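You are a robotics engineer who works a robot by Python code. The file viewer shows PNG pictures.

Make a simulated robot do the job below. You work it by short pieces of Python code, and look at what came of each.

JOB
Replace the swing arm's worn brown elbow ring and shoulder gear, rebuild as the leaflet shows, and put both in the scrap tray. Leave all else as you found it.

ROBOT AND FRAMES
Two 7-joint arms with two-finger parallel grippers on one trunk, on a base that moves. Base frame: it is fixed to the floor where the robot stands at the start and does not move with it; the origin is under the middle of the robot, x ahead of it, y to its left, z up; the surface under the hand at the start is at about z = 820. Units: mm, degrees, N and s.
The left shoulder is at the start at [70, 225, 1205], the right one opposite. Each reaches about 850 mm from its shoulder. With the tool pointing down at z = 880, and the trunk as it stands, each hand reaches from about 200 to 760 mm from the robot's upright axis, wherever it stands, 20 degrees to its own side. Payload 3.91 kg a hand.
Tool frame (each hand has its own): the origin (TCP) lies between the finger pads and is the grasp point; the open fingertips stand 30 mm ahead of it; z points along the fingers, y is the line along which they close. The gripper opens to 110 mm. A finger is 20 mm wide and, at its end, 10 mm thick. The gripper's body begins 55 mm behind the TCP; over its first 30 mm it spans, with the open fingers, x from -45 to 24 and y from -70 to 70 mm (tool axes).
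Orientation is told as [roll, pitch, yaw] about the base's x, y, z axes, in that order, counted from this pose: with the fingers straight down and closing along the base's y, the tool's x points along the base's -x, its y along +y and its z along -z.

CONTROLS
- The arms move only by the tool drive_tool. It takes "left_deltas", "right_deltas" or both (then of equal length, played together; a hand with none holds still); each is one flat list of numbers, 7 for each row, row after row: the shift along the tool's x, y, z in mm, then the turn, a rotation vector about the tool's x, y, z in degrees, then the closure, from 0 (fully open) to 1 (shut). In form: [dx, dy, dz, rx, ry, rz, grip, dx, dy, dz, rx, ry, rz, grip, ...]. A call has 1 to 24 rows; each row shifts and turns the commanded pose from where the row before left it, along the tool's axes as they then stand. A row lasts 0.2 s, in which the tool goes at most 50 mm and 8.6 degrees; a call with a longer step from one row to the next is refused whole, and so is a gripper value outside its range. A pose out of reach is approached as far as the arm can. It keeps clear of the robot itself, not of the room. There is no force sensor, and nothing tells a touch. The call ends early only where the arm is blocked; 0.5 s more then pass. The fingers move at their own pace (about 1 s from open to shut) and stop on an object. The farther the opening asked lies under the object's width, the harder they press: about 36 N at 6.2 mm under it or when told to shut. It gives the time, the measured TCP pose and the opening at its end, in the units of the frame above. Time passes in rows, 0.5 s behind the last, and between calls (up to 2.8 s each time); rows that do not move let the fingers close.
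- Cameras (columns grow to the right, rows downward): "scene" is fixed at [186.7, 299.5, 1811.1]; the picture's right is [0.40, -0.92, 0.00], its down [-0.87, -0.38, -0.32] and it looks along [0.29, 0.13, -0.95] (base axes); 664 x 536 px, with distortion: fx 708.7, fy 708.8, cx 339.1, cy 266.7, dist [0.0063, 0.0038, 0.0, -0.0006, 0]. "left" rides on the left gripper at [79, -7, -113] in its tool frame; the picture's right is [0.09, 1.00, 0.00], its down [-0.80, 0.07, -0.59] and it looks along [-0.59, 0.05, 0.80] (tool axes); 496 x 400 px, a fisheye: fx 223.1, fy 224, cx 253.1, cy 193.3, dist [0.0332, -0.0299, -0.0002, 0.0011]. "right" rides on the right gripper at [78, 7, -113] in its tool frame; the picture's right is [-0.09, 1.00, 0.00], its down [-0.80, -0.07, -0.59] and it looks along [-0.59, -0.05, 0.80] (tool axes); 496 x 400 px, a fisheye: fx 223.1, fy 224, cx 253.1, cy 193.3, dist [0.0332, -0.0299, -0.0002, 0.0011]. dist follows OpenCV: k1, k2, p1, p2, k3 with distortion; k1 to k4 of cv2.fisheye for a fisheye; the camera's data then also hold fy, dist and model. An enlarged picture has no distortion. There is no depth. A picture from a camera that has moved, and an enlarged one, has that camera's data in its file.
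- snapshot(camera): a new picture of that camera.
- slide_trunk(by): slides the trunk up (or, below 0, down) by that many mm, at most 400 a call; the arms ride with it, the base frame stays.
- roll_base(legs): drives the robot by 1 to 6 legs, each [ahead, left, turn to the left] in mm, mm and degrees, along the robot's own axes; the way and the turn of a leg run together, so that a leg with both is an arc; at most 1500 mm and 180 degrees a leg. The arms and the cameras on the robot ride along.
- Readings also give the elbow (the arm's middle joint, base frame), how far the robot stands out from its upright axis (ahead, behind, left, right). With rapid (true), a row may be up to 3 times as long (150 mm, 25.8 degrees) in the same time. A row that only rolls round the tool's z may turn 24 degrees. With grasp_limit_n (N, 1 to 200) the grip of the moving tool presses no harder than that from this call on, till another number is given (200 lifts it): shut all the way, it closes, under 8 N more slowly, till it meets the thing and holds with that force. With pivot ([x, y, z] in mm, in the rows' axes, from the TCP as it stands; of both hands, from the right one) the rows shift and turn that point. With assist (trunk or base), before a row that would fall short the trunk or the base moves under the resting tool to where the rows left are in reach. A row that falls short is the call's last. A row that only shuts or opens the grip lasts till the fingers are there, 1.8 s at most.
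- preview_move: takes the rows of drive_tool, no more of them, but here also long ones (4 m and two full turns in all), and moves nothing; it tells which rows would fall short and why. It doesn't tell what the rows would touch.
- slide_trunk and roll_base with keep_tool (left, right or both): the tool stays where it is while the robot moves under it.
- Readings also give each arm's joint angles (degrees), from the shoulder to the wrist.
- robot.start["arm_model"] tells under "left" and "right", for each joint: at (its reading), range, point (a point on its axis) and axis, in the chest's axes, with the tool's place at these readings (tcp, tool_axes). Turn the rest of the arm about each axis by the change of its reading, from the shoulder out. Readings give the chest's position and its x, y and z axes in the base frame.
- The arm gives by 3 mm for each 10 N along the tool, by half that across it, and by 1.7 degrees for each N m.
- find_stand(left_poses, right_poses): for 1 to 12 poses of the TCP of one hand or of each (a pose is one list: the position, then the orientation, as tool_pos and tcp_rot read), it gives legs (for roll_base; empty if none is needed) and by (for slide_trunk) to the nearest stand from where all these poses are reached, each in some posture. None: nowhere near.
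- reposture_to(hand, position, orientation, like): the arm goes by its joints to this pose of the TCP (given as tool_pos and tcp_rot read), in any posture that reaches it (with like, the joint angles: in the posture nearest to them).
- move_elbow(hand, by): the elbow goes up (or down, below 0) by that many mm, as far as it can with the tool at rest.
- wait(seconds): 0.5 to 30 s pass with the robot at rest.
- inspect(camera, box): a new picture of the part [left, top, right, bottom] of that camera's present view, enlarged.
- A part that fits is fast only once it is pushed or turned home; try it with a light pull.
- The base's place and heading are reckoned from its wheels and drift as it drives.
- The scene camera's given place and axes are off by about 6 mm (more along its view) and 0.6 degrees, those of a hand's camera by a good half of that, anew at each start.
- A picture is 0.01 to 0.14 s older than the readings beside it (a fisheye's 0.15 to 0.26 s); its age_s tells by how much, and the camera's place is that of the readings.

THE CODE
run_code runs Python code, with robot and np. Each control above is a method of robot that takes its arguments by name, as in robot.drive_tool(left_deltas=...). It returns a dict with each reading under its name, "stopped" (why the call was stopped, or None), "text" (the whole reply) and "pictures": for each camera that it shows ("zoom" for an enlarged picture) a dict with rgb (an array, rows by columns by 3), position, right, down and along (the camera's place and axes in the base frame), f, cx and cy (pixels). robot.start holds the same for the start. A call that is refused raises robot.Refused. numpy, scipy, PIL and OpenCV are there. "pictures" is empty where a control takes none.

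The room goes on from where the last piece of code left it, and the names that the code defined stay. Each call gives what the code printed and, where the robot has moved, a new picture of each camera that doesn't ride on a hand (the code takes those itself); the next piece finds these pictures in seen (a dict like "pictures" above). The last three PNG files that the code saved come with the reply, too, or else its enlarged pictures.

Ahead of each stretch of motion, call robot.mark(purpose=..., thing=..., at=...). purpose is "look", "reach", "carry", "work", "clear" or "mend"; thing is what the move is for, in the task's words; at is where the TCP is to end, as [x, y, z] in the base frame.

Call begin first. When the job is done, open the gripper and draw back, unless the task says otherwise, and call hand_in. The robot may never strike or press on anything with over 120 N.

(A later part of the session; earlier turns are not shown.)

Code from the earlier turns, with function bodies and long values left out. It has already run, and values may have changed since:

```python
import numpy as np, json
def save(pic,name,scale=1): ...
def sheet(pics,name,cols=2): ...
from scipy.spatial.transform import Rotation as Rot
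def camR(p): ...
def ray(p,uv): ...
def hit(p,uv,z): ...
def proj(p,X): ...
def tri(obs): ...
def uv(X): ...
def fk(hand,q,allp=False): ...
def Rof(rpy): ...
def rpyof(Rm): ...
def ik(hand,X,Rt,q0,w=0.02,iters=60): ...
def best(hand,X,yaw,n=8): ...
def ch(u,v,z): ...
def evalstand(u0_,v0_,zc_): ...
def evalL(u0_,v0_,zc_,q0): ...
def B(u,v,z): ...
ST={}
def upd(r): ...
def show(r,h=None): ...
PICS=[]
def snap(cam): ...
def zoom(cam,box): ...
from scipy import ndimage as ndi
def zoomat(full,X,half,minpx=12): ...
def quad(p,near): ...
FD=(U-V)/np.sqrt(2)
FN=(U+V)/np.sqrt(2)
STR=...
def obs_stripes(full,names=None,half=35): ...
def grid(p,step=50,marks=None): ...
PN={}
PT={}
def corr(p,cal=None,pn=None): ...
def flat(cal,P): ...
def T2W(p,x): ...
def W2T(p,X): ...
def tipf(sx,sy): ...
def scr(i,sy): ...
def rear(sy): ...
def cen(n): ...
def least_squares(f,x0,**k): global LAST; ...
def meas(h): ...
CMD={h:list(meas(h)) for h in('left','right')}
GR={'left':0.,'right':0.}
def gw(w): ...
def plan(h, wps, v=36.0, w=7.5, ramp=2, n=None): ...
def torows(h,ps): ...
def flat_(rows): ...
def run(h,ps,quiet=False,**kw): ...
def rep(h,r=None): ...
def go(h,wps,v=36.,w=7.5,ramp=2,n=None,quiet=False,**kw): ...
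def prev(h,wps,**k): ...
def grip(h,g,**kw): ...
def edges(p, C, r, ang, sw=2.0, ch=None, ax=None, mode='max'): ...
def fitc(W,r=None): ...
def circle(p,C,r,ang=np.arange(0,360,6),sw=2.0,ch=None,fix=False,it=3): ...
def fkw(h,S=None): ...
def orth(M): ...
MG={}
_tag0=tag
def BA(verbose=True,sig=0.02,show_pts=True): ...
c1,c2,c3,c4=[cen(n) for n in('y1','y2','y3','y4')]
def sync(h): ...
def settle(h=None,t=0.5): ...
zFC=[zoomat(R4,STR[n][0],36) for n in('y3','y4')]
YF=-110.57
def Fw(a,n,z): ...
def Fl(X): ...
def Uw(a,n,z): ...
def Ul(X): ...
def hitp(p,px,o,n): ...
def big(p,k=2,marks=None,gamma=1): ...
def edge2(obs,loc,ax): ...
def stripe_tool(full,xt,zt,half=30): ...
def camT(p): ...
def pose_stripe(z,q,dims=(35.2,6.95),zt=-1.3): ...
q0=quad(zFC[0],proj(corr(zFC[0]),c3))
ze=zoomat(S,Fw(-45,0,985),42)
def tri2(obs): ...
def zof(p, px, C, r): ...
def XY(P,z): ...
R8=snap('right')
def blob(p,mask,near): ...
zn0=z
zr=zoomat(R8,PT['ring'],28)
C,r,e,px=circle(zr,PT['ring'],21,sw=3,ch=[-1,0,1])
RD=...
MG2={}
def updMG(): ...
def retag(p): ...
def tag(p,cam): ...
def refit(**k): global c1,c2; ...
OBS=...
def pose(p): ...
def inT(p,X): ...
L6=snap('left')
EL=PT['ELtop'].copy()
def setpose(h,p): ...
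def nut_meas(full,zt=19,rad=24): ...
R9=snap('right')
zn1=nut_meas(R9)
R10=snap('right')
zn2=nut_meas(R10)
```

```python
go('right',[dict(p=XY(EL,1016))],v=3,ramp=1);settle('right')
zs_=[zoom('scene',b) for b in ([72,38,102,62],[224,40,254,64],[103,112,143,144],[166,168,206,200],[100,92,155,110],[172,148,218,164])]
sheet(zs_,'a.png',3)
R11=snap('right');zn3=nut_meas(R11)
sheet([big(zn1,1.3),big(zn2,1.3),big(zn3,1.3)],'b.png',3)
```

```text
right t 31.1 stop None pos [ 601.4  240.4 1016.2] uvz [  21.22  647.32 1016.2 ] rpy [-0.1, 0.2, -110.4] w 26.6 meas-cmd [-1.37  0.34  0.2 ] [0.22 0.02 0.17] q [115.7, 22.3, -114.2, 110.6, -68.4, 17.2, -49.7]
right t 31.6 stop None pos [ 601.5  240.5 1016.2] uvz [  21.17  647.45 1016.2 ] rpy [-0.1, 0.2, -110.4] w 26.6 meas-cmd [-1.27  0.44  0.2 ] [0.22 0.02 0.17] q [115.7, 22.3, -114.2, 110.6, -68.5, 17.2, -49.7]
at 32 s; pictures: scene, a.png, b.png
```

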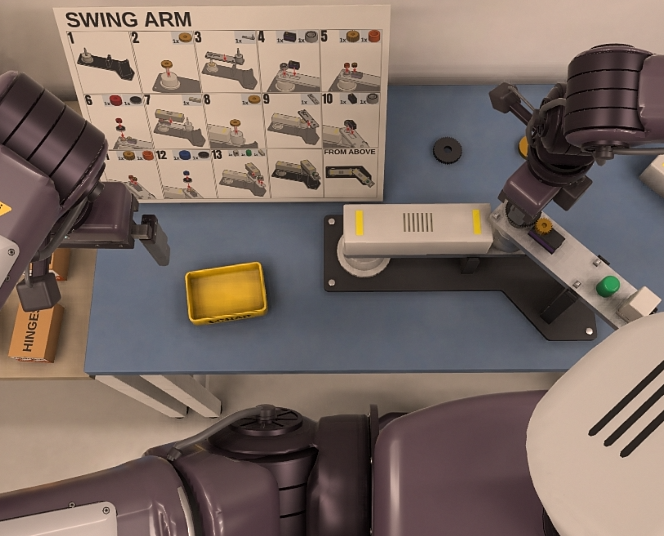

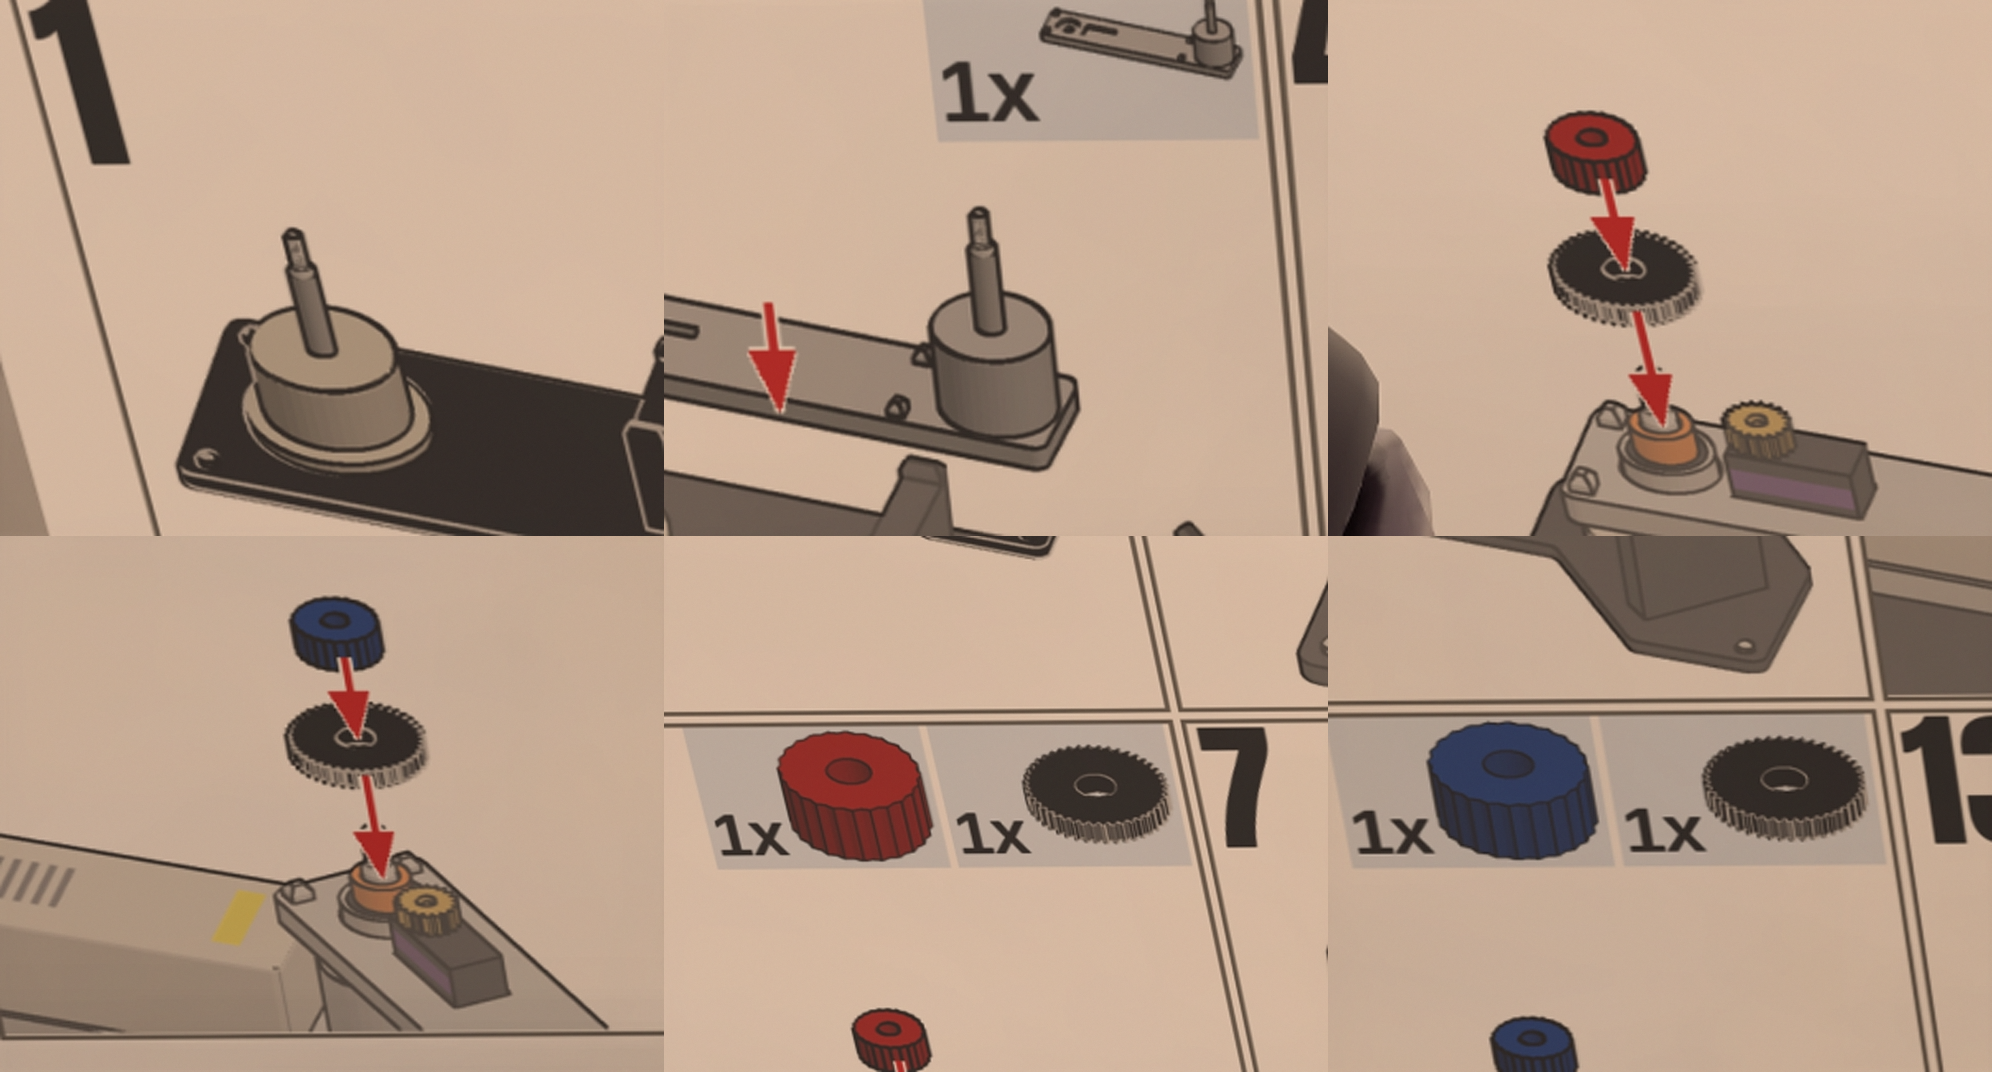

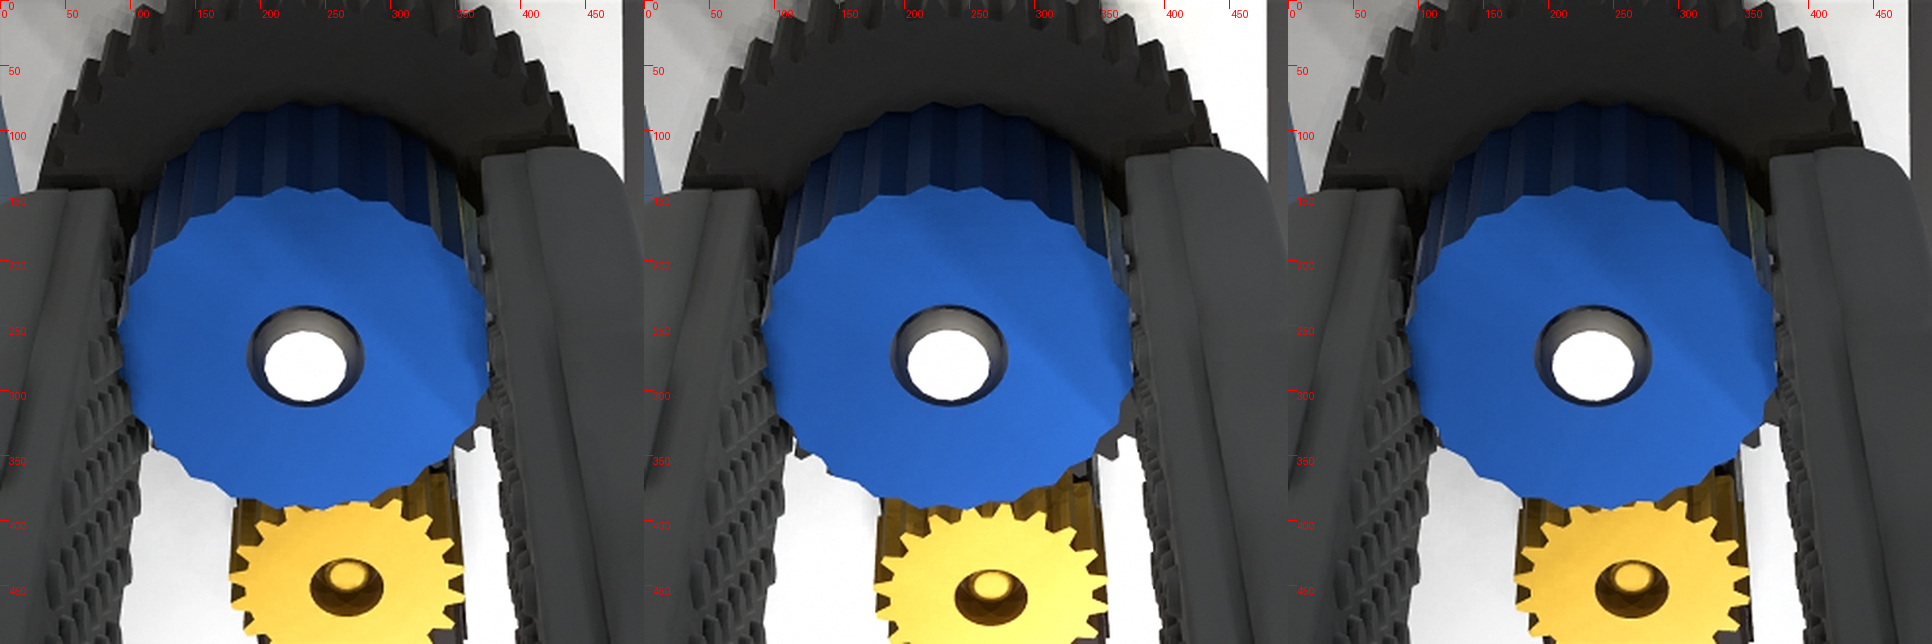

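```python
def twist(h,deg,dz=0.,step=20.,g=None,quiet=False):
    # turn about the upright through the TCP, anticlockwise from above for deg>0
    N=int(np.ceil(abs(deg)/step))+1
    k=np.arange(N)+.5;s=np.minimum(1,np.minimum(k,N-k)/1.0);s=np.cumsum(s)/s.sum()
    p,Rm=CMD[h];g0=GR[h];g=g0 if g is None else g
    rows=[];prev_=0;
    ps=[(p+Rm[:,2]*(-dz*x),Rm@Rot.from_rotvec([0,0,-np.radians(deg*x)]).as_matrix(),g) for x in s]
    return run(h,ps,quiet)
def pin_meas(z):
    c0=proj(camT(z),[0,0,18]);im=z['rgb'].astype(int)
    blue=(im[...,2]-im[...,0]>60)&(im[...,2]>120)
    lab,n=ndi.label(blue);k=np.argmax(ndi.sum(blue,lab,range(1,n+1)))+1;m=lab==k;f=ndi.binary_fill_holes(m);hole=f&~m
    lab,n=ndi.label(hole);k=np.argmax(ndi.sum(hole,lab,range(1,n+1)))+1;hole=lab==k
    hc=np.array(ndi.center_of_mass(hole))[::-1];return hc,hole.sum(),hit(camT(z),hc,19.3)
print(pin_meas(zn1),pin_meas(zn3))
robot.mark(purpose='work',thing='unscrew the blue nut',at=XY(EL,1017).round().tolist())
twist('right',110,dz=0.8,step=14);settle('right')
R12=snap('right');zn4=nut_meas(R12);print(pin_meas(zn4))
sheet([big(zn3,1.5),big(zn4,1.5)],'a.png')
```

```text
(array([234.76, 273.96]), np.int64(5621), array([-0.29, -0.16, 19.3 ])) (array([234.49, 273.54]), np.int64(5635), array([-0.24, -0.18, 19.3 ]))
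right t 34.2 stop None pos [ 600.9  240.7 1016.4] uvz [  20.74  646.98 1016.4 ] rpy [-0.3, 0.1, -0.5] w 24.9 meas-cmd [-1.87  0.64 -0.4 ] [-0.3   0.1   0.07] q [127.4, 16.1, -127.6, 112.5, -53.2, 24.0, -154.1]
right t 34.7 stop None pos [ 600.9  240.8 1016.4] uvz [  20.65  647.02 1016.4 ] rpy [-0.4, 0.1, -0.5] w 24.9 meas-cmd [-1.87  0.74 -0.4 ] [-0.4   0.1   0.07] q [127.4, 16.1, -127.6, 112.5, -53.2, 24.1, -154.1]
(array([178.83, 281.67]), np.int64(6), array([-0.66, -5.67, 19.3 ]))
at 35 s; pictures: scene, a.png
```

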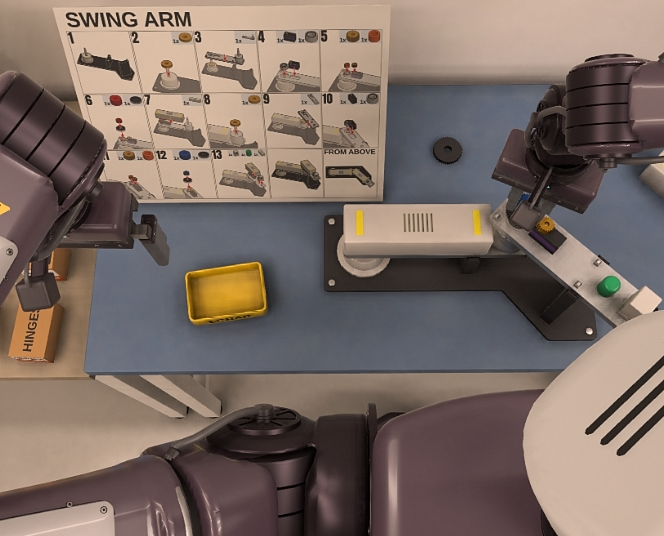

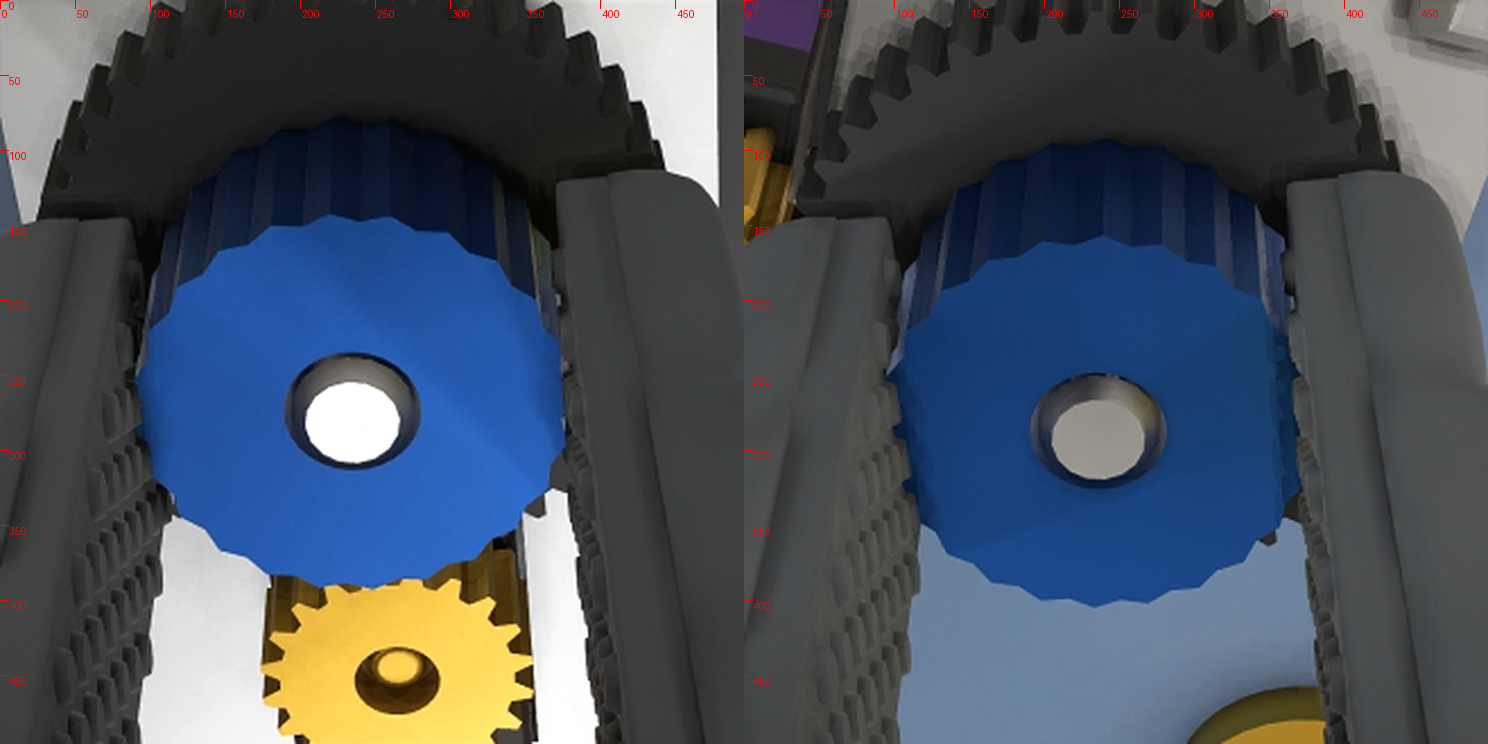

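```python
def circT(z,C,r,sw=1.,ch=None,ang=np.arange(0,360,6),fix=False,it=3):
    # circle at a given depth in the tool frame
    c=camT(z);zz_=dict(z);C=np.array(C,float);im=ndi.gaussian_filter(z['rgb'].astype(float),(0.8,0.8,0));H,W=im.shape[:2]
    for k in range(it):
        s_=sw if k==0 else max(.4,sw/(1+k));ss=np.linspace(-s_,s_,61);out=[]
        for a in np.radians(ang):
            d=np.array([np.cos(a),np.sin(a),0]);px=proj(c,C+(r+ss)[:,None]*d)
            if px.min()<1 or px[:,0].max()>W-2 or px[:,1].max()>H-2: continue
            v=np.stack([ndi.map_coordinates(im[...,j],[px[:,1],px[:,0]],order=1) for j in range(3)],1)
            g=np.gradient(v@np.array(ch,float)) if ch is not None else np.linalg.norm(np.gradient(v,axis=0),axis=1)
            g=ndi.gaussian_filter1d(g,1.5);i=np.argmax(g[2:-2])+2;dd=np.clip((g[i-1]-g[i+1])/(2*(g[i-1]-2*g[i]+g[i+1])+1e-9),-1,1)
            out.append(px[i]+dd*(px[i+1]-px[i-1])/2)
        out=np.array(out);Wp=hit(c,out,C[2]);cc,r,e=fitc(Wp,r if fix else None);C[:2]=cc
    return C,r,e,out
def pin(z,hpx,ppx,zt=19.3,ch=[-1,0,1]):
    c=camT(z);H,rh,e,o1=circT(z,hit(c,hpx,zt),4.35,.6,ch=ch);P,rp,e2,o2=circT(z,hit(c,ppx,zt),3.05,.4,ch=[-1,-.5,0])
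    k=(c['position'][0]-H[0])/(zt-c['position'][2])
    print('hole',H,round(rh,2),round(e,2),'pin',P,round(rp,2),round(e2,2),'pin above nut top %.2f'%((H[0]-P[0])/k));return np.r_[o1,o2]
m1=pin(zn3,(234.5,273.5),(234.5,282));m2=pin(zn4,(236,286.7),(236,293))
p0=CMD['right'][0].copy()
go('right',[dict(p=p0+[0,0,4])],v=2,ramp=1);settle('right')
R13=snap('right');zn5=nut_meas(R13);m3=pin(zn5,(236,286.7),(236,293))
sheet([big(zn3,1.3,m1),big(zn4,1.3,m2),big(zn5,1.3,m3)],'a.png',3)
```

```text
hole [-0.32 -0.18 19.3 ] 4.44 0.01 pin [-1.15 -0.26 19.3 ] 3.05 0.01 pin above nut top 1.36
hole [-1.86 -0.22 19.3 ] 4.44 0.01 pin [-2.46 -0.27 19.3 ] 3.05 0.02 pin above nut top 0.97
right t 35.6 stop None pos [ 601.9  240.5 1016.7] uvz [  21.33  647.82 1016.7 ] rpy [-0.4, 0.0, -0.5] w 24.9 meas-cmd [-0.87  0.44 -4.1 ] [-0.4   0.    0.07] q [127.5, 16.1, -127.5, 112.6, -53.4, 23.9, -154.0]
right t 36.2 stop None pos [ 601.8  240.7 1017.1] uvz [  21.11  647.81 1017.1 ] rpy [-0.3, 0.0, -0.5] w 24.9 meas-cmd [-0.97  0.64 -3.7 ] [-0.3   0.    0.07] q [127.6, 15.9, -127.4, 112.6, -53.4, 24.0, -153.9]
hole [-1.83 -0.2  19.3 ] 4.44 0.01 pin [-2.43 -0.25 19.3 ] 3.04 0.01 pin above nut top 0.97
at 36 s; pictures: scene, a.png
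```

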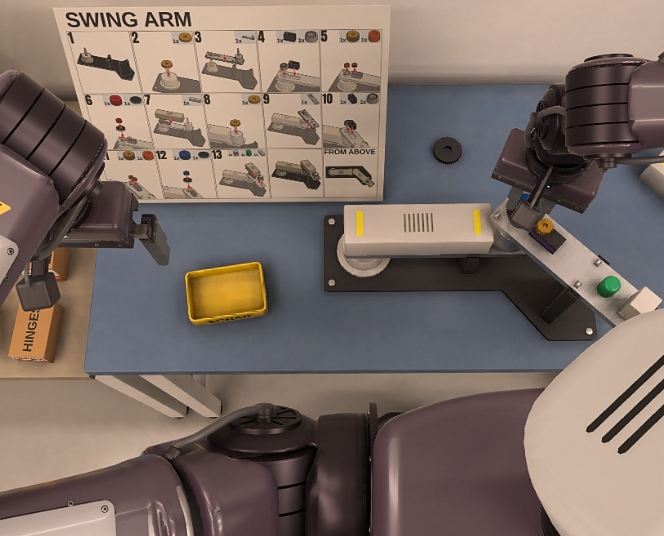

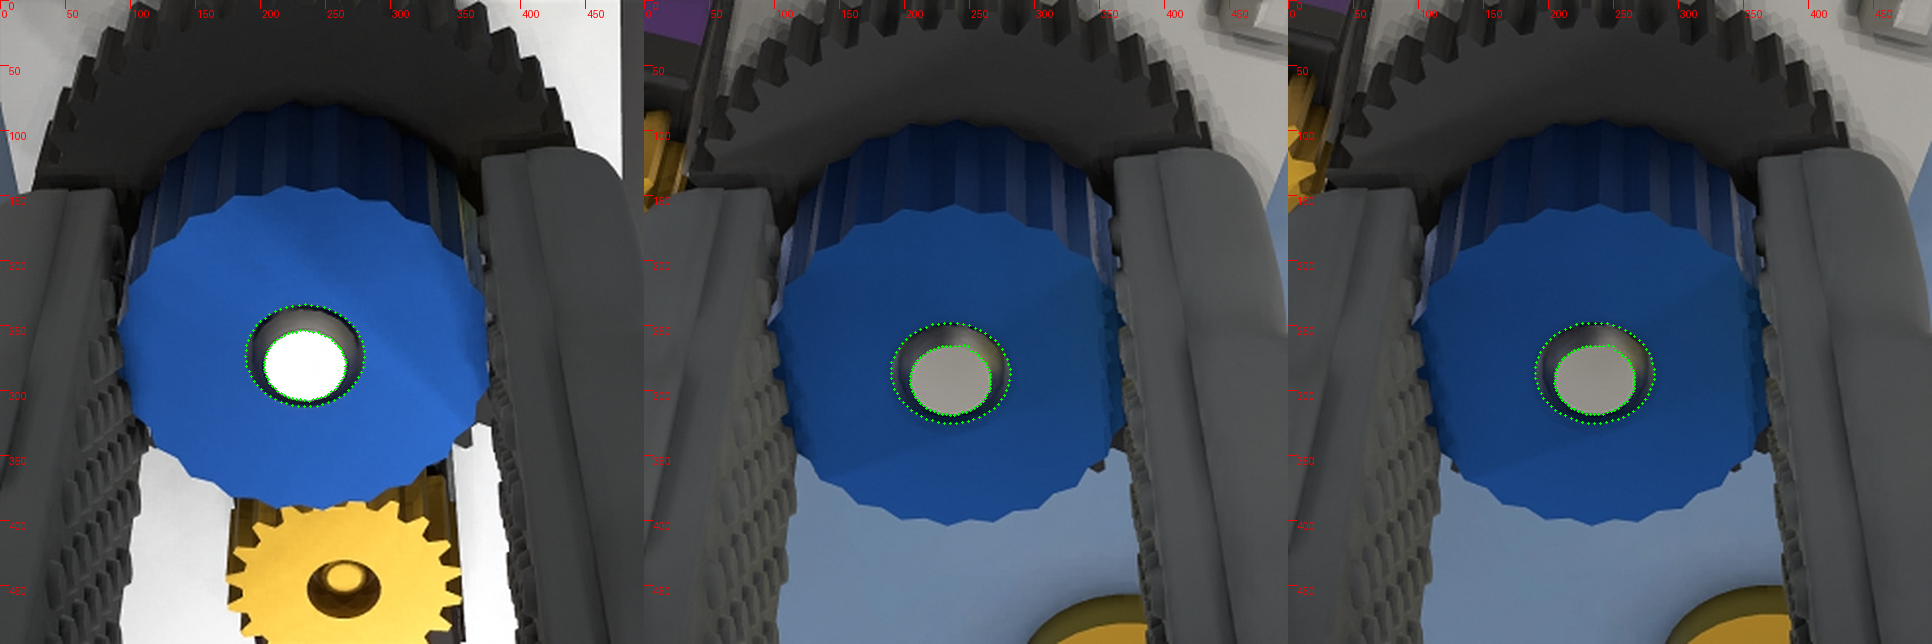

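```python
def twrows(h,deg,d=(0,0,0),step=22.,g=None,start=None):
    N=int(np.ceil(abs(deg)/step))+1
    k=np.arange(N)+.5;s=np.minimum(1,np.minimum(k,N-k)/1.0);s=np.cumsum(s)/s.sum()
    p,Rm=start or CMD[h];g=GR[h] if g is None else g
    return [(p+np.array(d)*x,Rm@Rot.from_rotvec([0,0,-np.radians(deg*x)]).as_matrix(),g) for x in s]
def pv(h,ps): print(robot.preview_move(**{h+'_deltas':flat_(torows(h,ps))})['text'])
go('right',[dict(p=p0+[1.3,-.4,0])],v=5,ramp=1,quiet=True)
grip('right',gw(38))
ps=twrows('right',-310);pv('right',ps);run('right',ps)
grip('right',1.0)
ps=twrows('right',310,d=(0,0,3.0),step=20);pv('right',ps);run('right',ps);settle('right')
R14=snap('right');zn6=nut_meas(R14);sheet([big(zn6,1.5),big(R14,1.5)],'a.png')
```

```text
right t 38.5 stop None pos [ 602.8  239.6 1016.7] uvz [  22.51  648.28 1016.7 ] rpy [0.1, 0.3, -0.5] w 38.0 meas-cmd [-1.27 -0.06 -0.1 ] [0.1  0.3  0.07] q [127.3, 16.5, -127.8, 112.4, -53.0, 23.8, -154.5]
every row is in reach
right t 42.3 stop None pos [ 603.4  240.  1015.4] uvz [  22.39  648.99 1015.4 ] rpy [-0.2, 0.1, 49.5] w 38.0 meas-cmd [-0.67  0.34 -1.4 ] [-0.21 -0.09  0.07] q [112.6, 23.4, -110.5, 109.9, -72.5, 15.5, 148.9]
right t 43.1 stop None pos [ 603.3  240.4 1014.9] uvz [  21.98  649.06 1014.9 ] rpy [0.2, 0.1, 49.5] w 25.0 meas-cmd [-0.77  0.74 -1.9 ] [0.05 0.22 0.07] q [112.4, 23.6, -110.5, 109.9, -72.3, 15.5, 148.7]
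every row is in reach
right t 46.9 stop None pos [ 602.7  239.5 1015.9] uvz [  22.57  648.15 1015.9 ] rpy [0.2, 0.0, -0.3] w 25.0 meas-cmd [-1.37 -0.16 -3.9 ] [ 0.2  -0.    0.27] q [132.0, 13.5, -132.8, 113.7, -46.1, 25.7, -151.7]
right t 47.4 stop None pos [ 602.7  239.5 1015.9] uvz [  22.57  648.15 1015.9 ] rpy [0.2, 0.1, -0.3] w 25.0 meas-cmd [-1.37 -0.16 -3.9 ] [0.2  0.1  0.27] q [132.0, 13.5, -132.8, 113.7, -46.1, 25.8, -151.7]
at 47 s; pictures: scene, a.png
```

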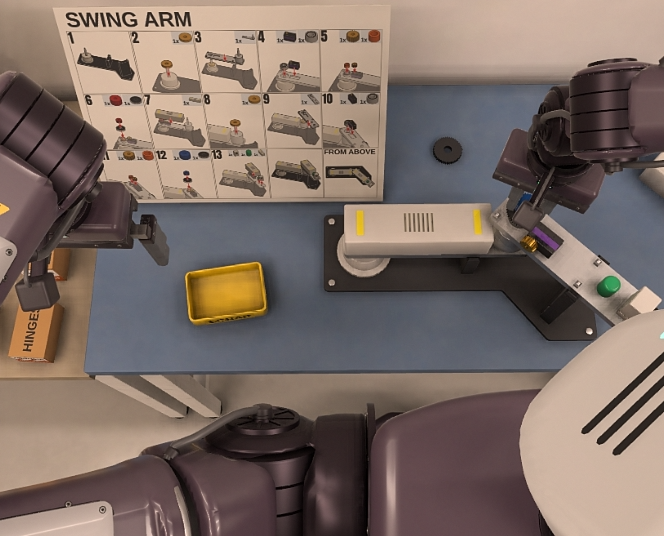

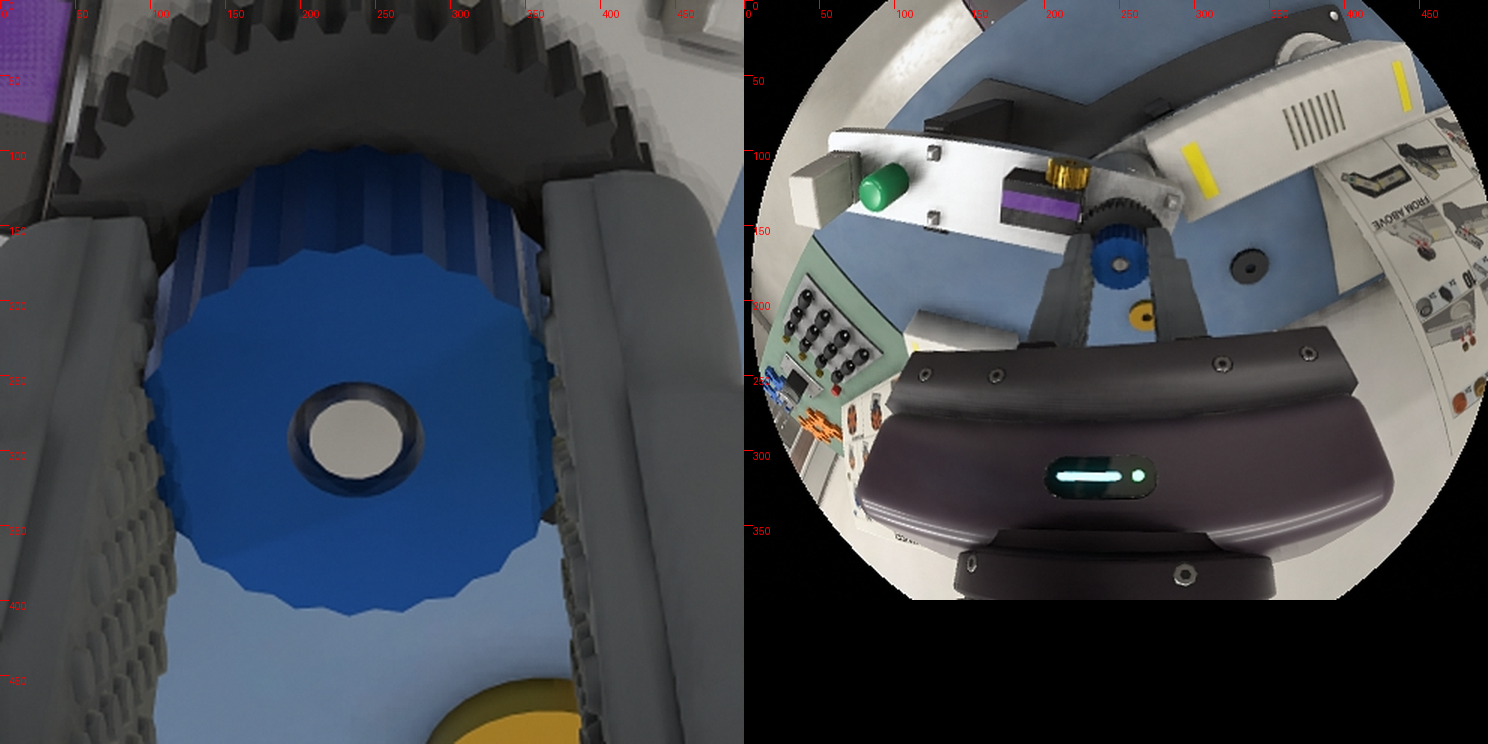

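```python
m=pin(zn6,(237.5,293),(237.5,293))
S=snap('scene');L7=snap('left')
za=zoomat(R14,Fw(0,-8,965),38);zb_=zoomat(S,Fw(-5,-8,965),45);zc_=zoomat(L7,Fw(-15,-8,970),35)
save(big(za,2,gamma=.8),'a.png');save(big(zb_,2,gamma=.8),'b.png');save(big(zc_,2,gamma=.8),'c.png')
```

```text
hole [-2.52 -0.2  19.3 ] 4.46 0.01 pin [-2.44 -0.18 19.3 ] 3.03 0.01 pin above nut top -0.12
at 47 s; pictures: a.png, b.png, c.png
```

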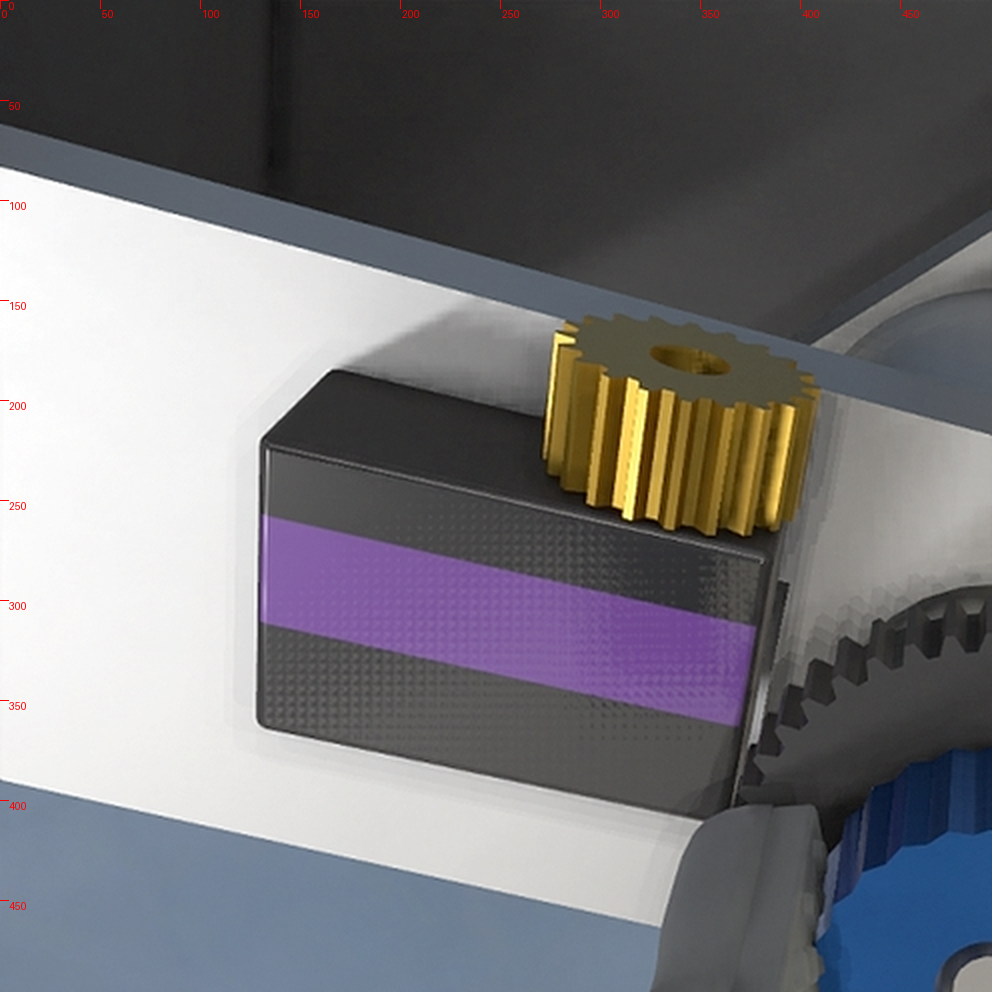

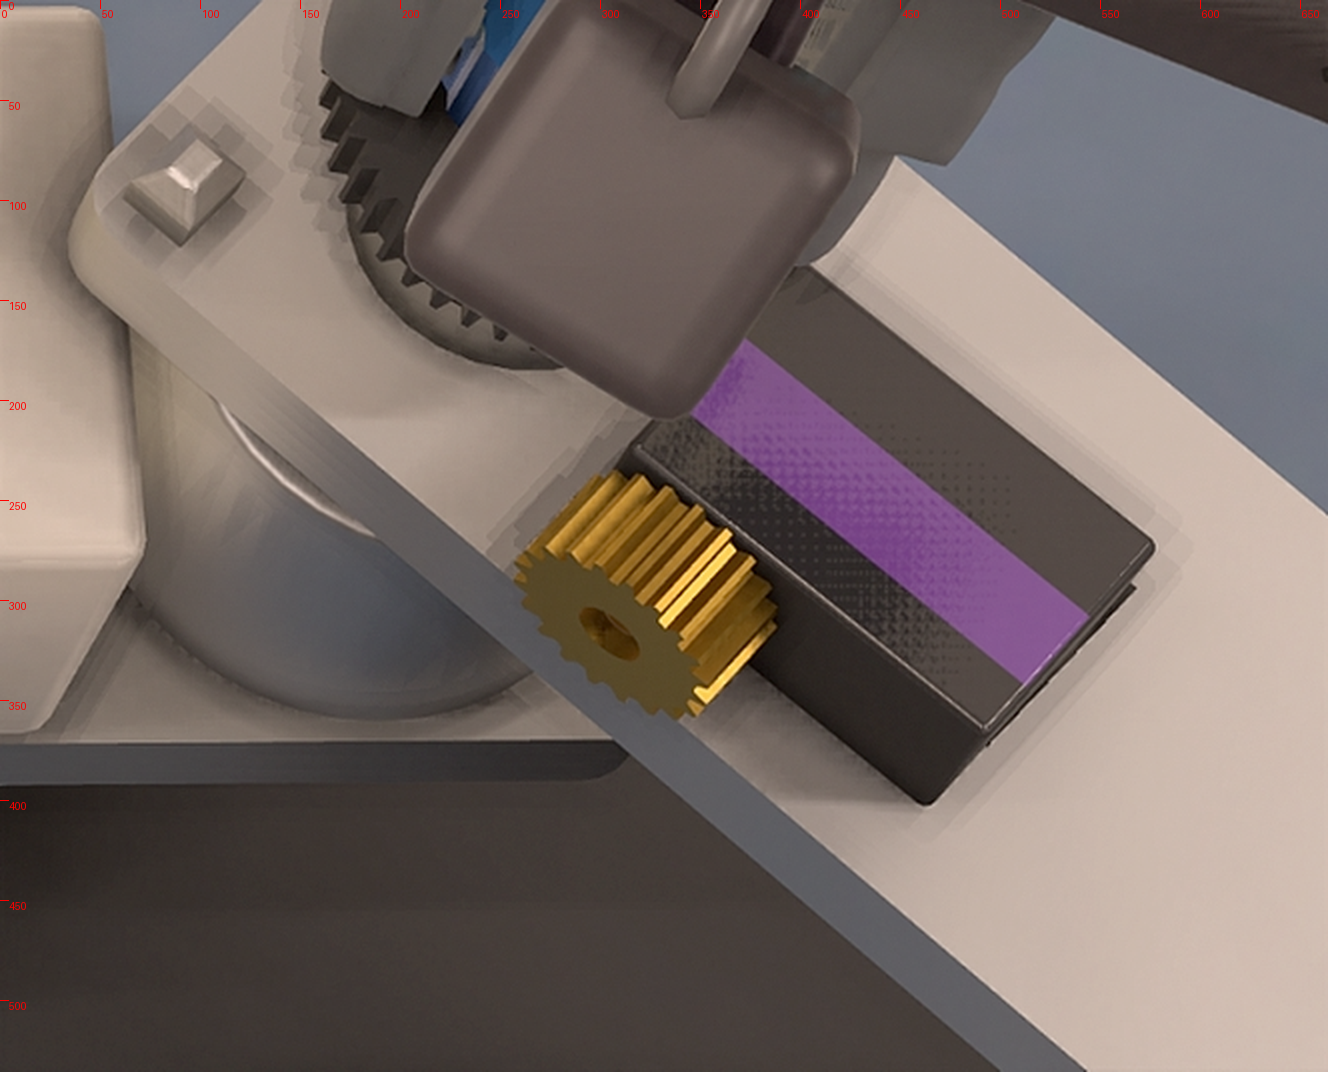

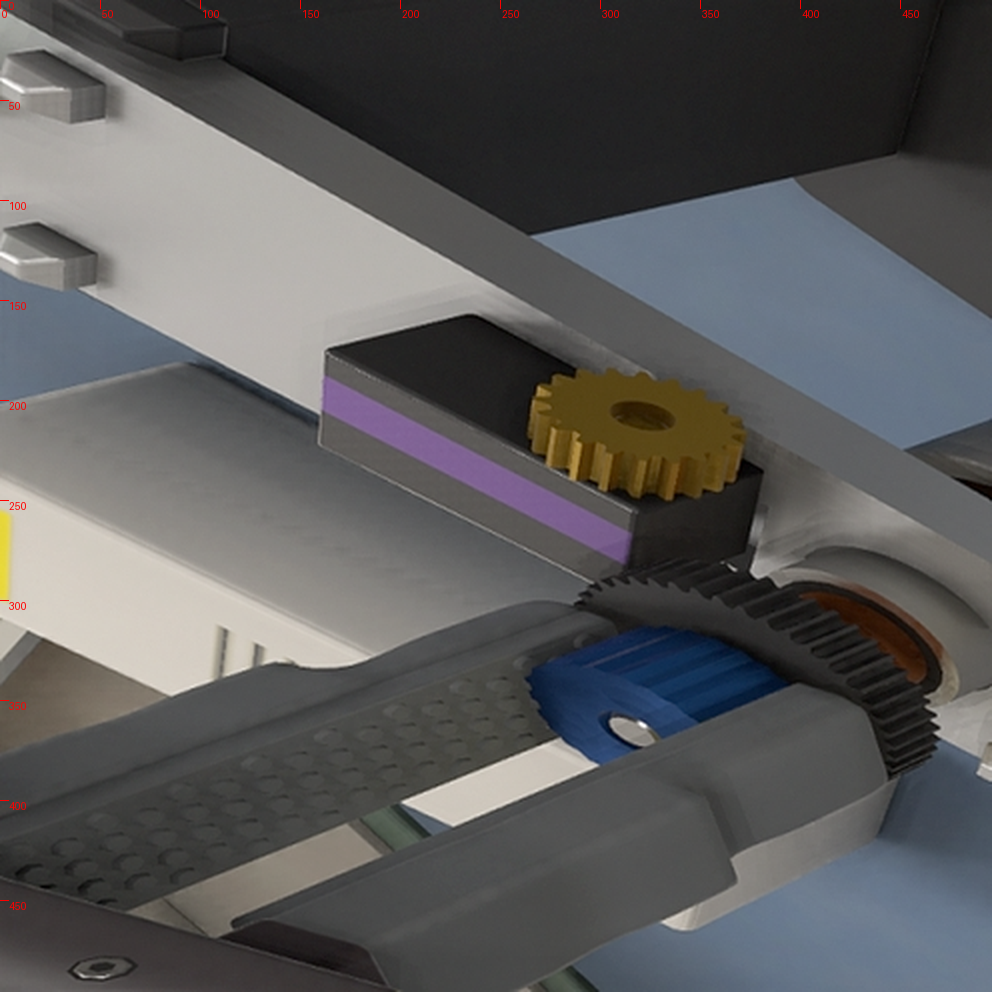

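```python
robot.mark(purpose='work',thing='unscrew the blue nut',at=XY(EL,1020).round().tolist())
def pin_auto(z,zt):
    c=camT(z);im=z['rgb'].astype(int)
    blue=(im[...,2]-im[...,0]>45)&(im[...,2]>1.55*im[...,0]+20) if NUTCOL=='blue' else (im[...,0]-im[...,2]>45)&(im[...,0]>1.6*im[...,2]+20)
    c0=proj(c,[0,0,zt]);yy,xx=np.mgrid[:im.shape[0],:im.shape[1]]
    m=~blue&(np.hypot(xx-c0[0],yy-c0[1])<95);m=ndi.binary_opening(m,iterations=2);lab,n=ndi.label(m);k=np.argmax(ndi.sum(m,lab,range(1,n+1)))+1
    hc=np.array(ndi.center_of_mass(ndi.binary_fill_holes(lab==k)))[::-1]
    H,rh,e,o1=circT(z,hit(c,hc,zt),4.4,.7,ch=[-1,0,1] if NUTCOL=='blue' else [1,0,-1]);return H,rh,e,o1,hc
NUTCOL='blue'
grip('right',gw(36))
ps=twrows('right',-308,d=(0,0,1.0));run('right',ps)
grip('right',1.0)
ps=twrows('right',298,d=(0,0,2.5),step=20);run('right',ps);settle('right')
R15=snap('right');zn7=nut_meas(R15,16);H,rh,e,o1,hc=pin_auto(zn7,20.5);print(H,rh,e);sheet([big(zn7,1.5,o1),big(R15,1.5)],'a.png')
```

```text
right t 48.4 stop None pos [ 603.9  238.5 1017.4] uvz [  23.96  648.85 1017.4 ] rpy [0.0, 0.1, -0.5] w 36.0 meas-cmd [-0.17 -1.16 -2.4 ] [0.   0.1  0.07] q [132.1, 13.4, -132.8, 113.4, -46.4, 26.2, -151.8]
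right t 51.8 stop None pos [ 602.1  240.5 1020.2] uvz [  21.41  648.   1020.2 ] rpy [0.0, 0.2, 51.3] w 36.0 meas-cmd [-1.97  0.84 -0.6 ] [-0.16  0.12 -0.13] q [114.1, 23.1, -111.7, 110.0, -71.3, 16.8, 147.4]
right t 52.5 stop None pos [ 602.   239.5 1018.5] uvz [  22.28  647.51 1018.5 ] rpy [0.1, 0.3, 51.7] w 26.1 meas-cmd [-2.07 -0.16 -2.3 ] [-0.17  0.26  0.27] q [114.0, 23.0, -111.7, 110.1, -71.3, 16.8, 147.1]
right t 56.2 stop None pos [ 602.6  241.  1020. ] uvz [  21.15  648.66 1020.  ] rpy [-0.3, 0.1, -10.1] w 25.0 meas-cmd [-1.47  1.34 -3.3 ] [-0.28  0.15  0.47] q [132.6, 13.1, -132.7, 113.5, -46.3, 26.8, -141.7]
right t 56.7 stop None pos [ 602.6  241.1 1020. ] uvz [  21.06  648.7  1020.  ] rpy [-0.4, 0.1, -10.1] w 25.0 meas-cmd [-1.47  1.44 -3.3 ] [-0.38  0.17  0.47] q [132.6, 13.1, -132.7, 113.5, -46.3, 26.9, -141.7]
[-1.23 -0.17 20.5 ] 4.394861737515935 0.014234655376585525
at 57 s; pictures: scene, a.png
```

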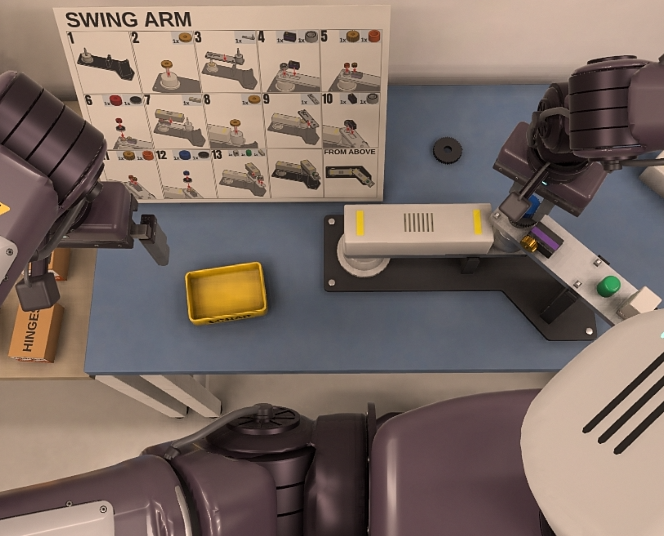

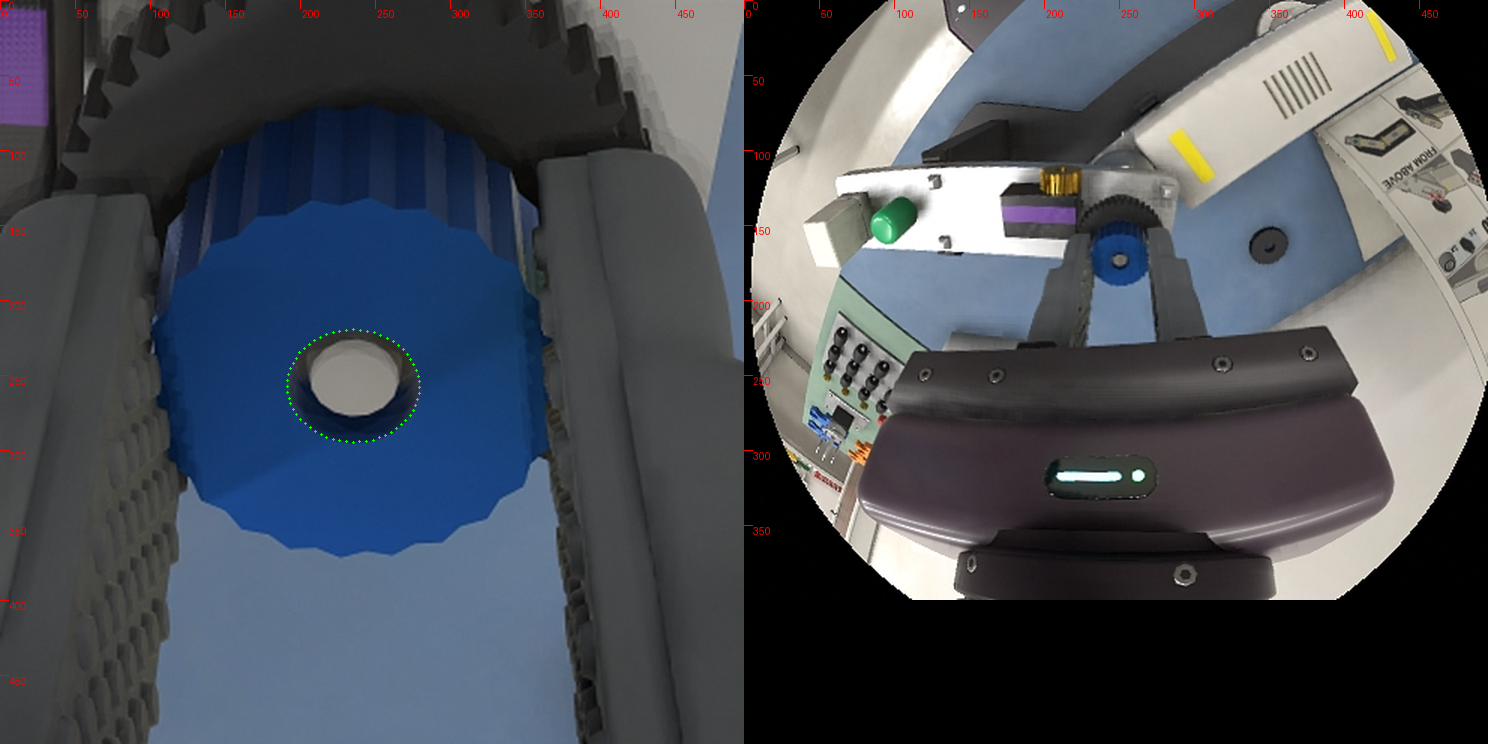

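```python
def pin_depth(z,zt):
    H,rh,e,o1,hc=pin_auto(z,zt);c=camT(z);im=z['rgb'].astype(int)
    yy,xx=np.mgrid[:im.shape[0],:im.shape[1]];g=im.min(2)*(np.hypot(xx-hc[0],yy-hc[1])<50)
    m=g>0.8*np.percentile(g[g>0],95)
    lab,n=ndi.label(m);k=np.argmax(ndi.sum(m,lab,range(1,n+1)))+1;pc=np.array(ndi.center_of_mass(lab==k))[::-1]
    P,rp,e2,o2=circT(z,hit(c,pc,zt),3.0,.6,ch=[-1,-.5,0],fix=True)
    k=(c['position'][0]-H[0])/(zt-c['position'][2]);print('hole',H,round(rh,2),'pin above nut top %.2f'%((H[0]-P[0])/k),'fit',round(e,2),round(e2,2));return np.r_[o1,o2]
pin_depth(zn7,20.5)
grip('right',gw(36),quiet=True)
ps=twrows('right',-298,d=(0,0,-1.5));run('right',ps)
grip('right',1.0)
ps=twrows('right',298,d=(0,0,2.6),step=20);run('right',ps);settle('right')
R15=snap('right');zn7=nut_meas(R15,16);m=pin_depth(zn7,20.5);sheet([big(zn7,1.5,m),big(R15,1.5)],'a.png')
```

```text
hole [-1.23 -0.17 20.5 ] 4.39 pin above nut top -1.16 fit 0.01 0.05
right t 62.0 stop None pos [ 602.1  239.6 1021.2] uvz [  22.23  647.64 1021.2 ] rpy [-0.2, 0.0, 51.3] w 36.1 meas-cmd [-1.97 -0.06 -0.6 ] [-0.12 -0.16 -0.13] q [115.2, 22.8, -112.4, 110.5, -70.5, 17.2, 148.1]
right t 62.8 stop None pos [ 602.5  241.  1021.8] uvz [  21.11  648.57 1021.8 ] rpy [-0.3, 0.0, 51.3] w 26.8 meas-cmd [-1.57  1.34  0.  ] [-0.19 -0.23 -0.13] q [115.1, 22.7, -112.5, 110.4, -70.6, 17.2, 148.0]
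right t 66.4 stop None pos [ 603.5  239.6 1023.2] uvz [  22.8   648.92 1023.2 ] rpy [-0.1, -0.1, -10.5] w 26.8 meas-cmd [-0.57 -0.06 -1.2 ] [-0.12 -0.08  0.07] q [131.9, 14.0, -131.2, 113.3, -48.3, 26.5, -142.1]
right t 66.9 stop None pos [ 603.8  239.6 1023.1] uvz [  22.92  649.2  1023.1 ] rpy [-0.1, 0.2, -10.5] w 26.8 meas-cmd [-0.27 -0.06 -1.3 ] [-0.06  0.21  0.07] q [131.8, 14.1, -131.2, 113.2, -48.2, 26.7, -142.2]
hole [-0.1  -0.08 20.5 ] 4.36 pin above nut top -2.16 fit 0.01 0.1
at 67 s; pictures: scene, a.png
```

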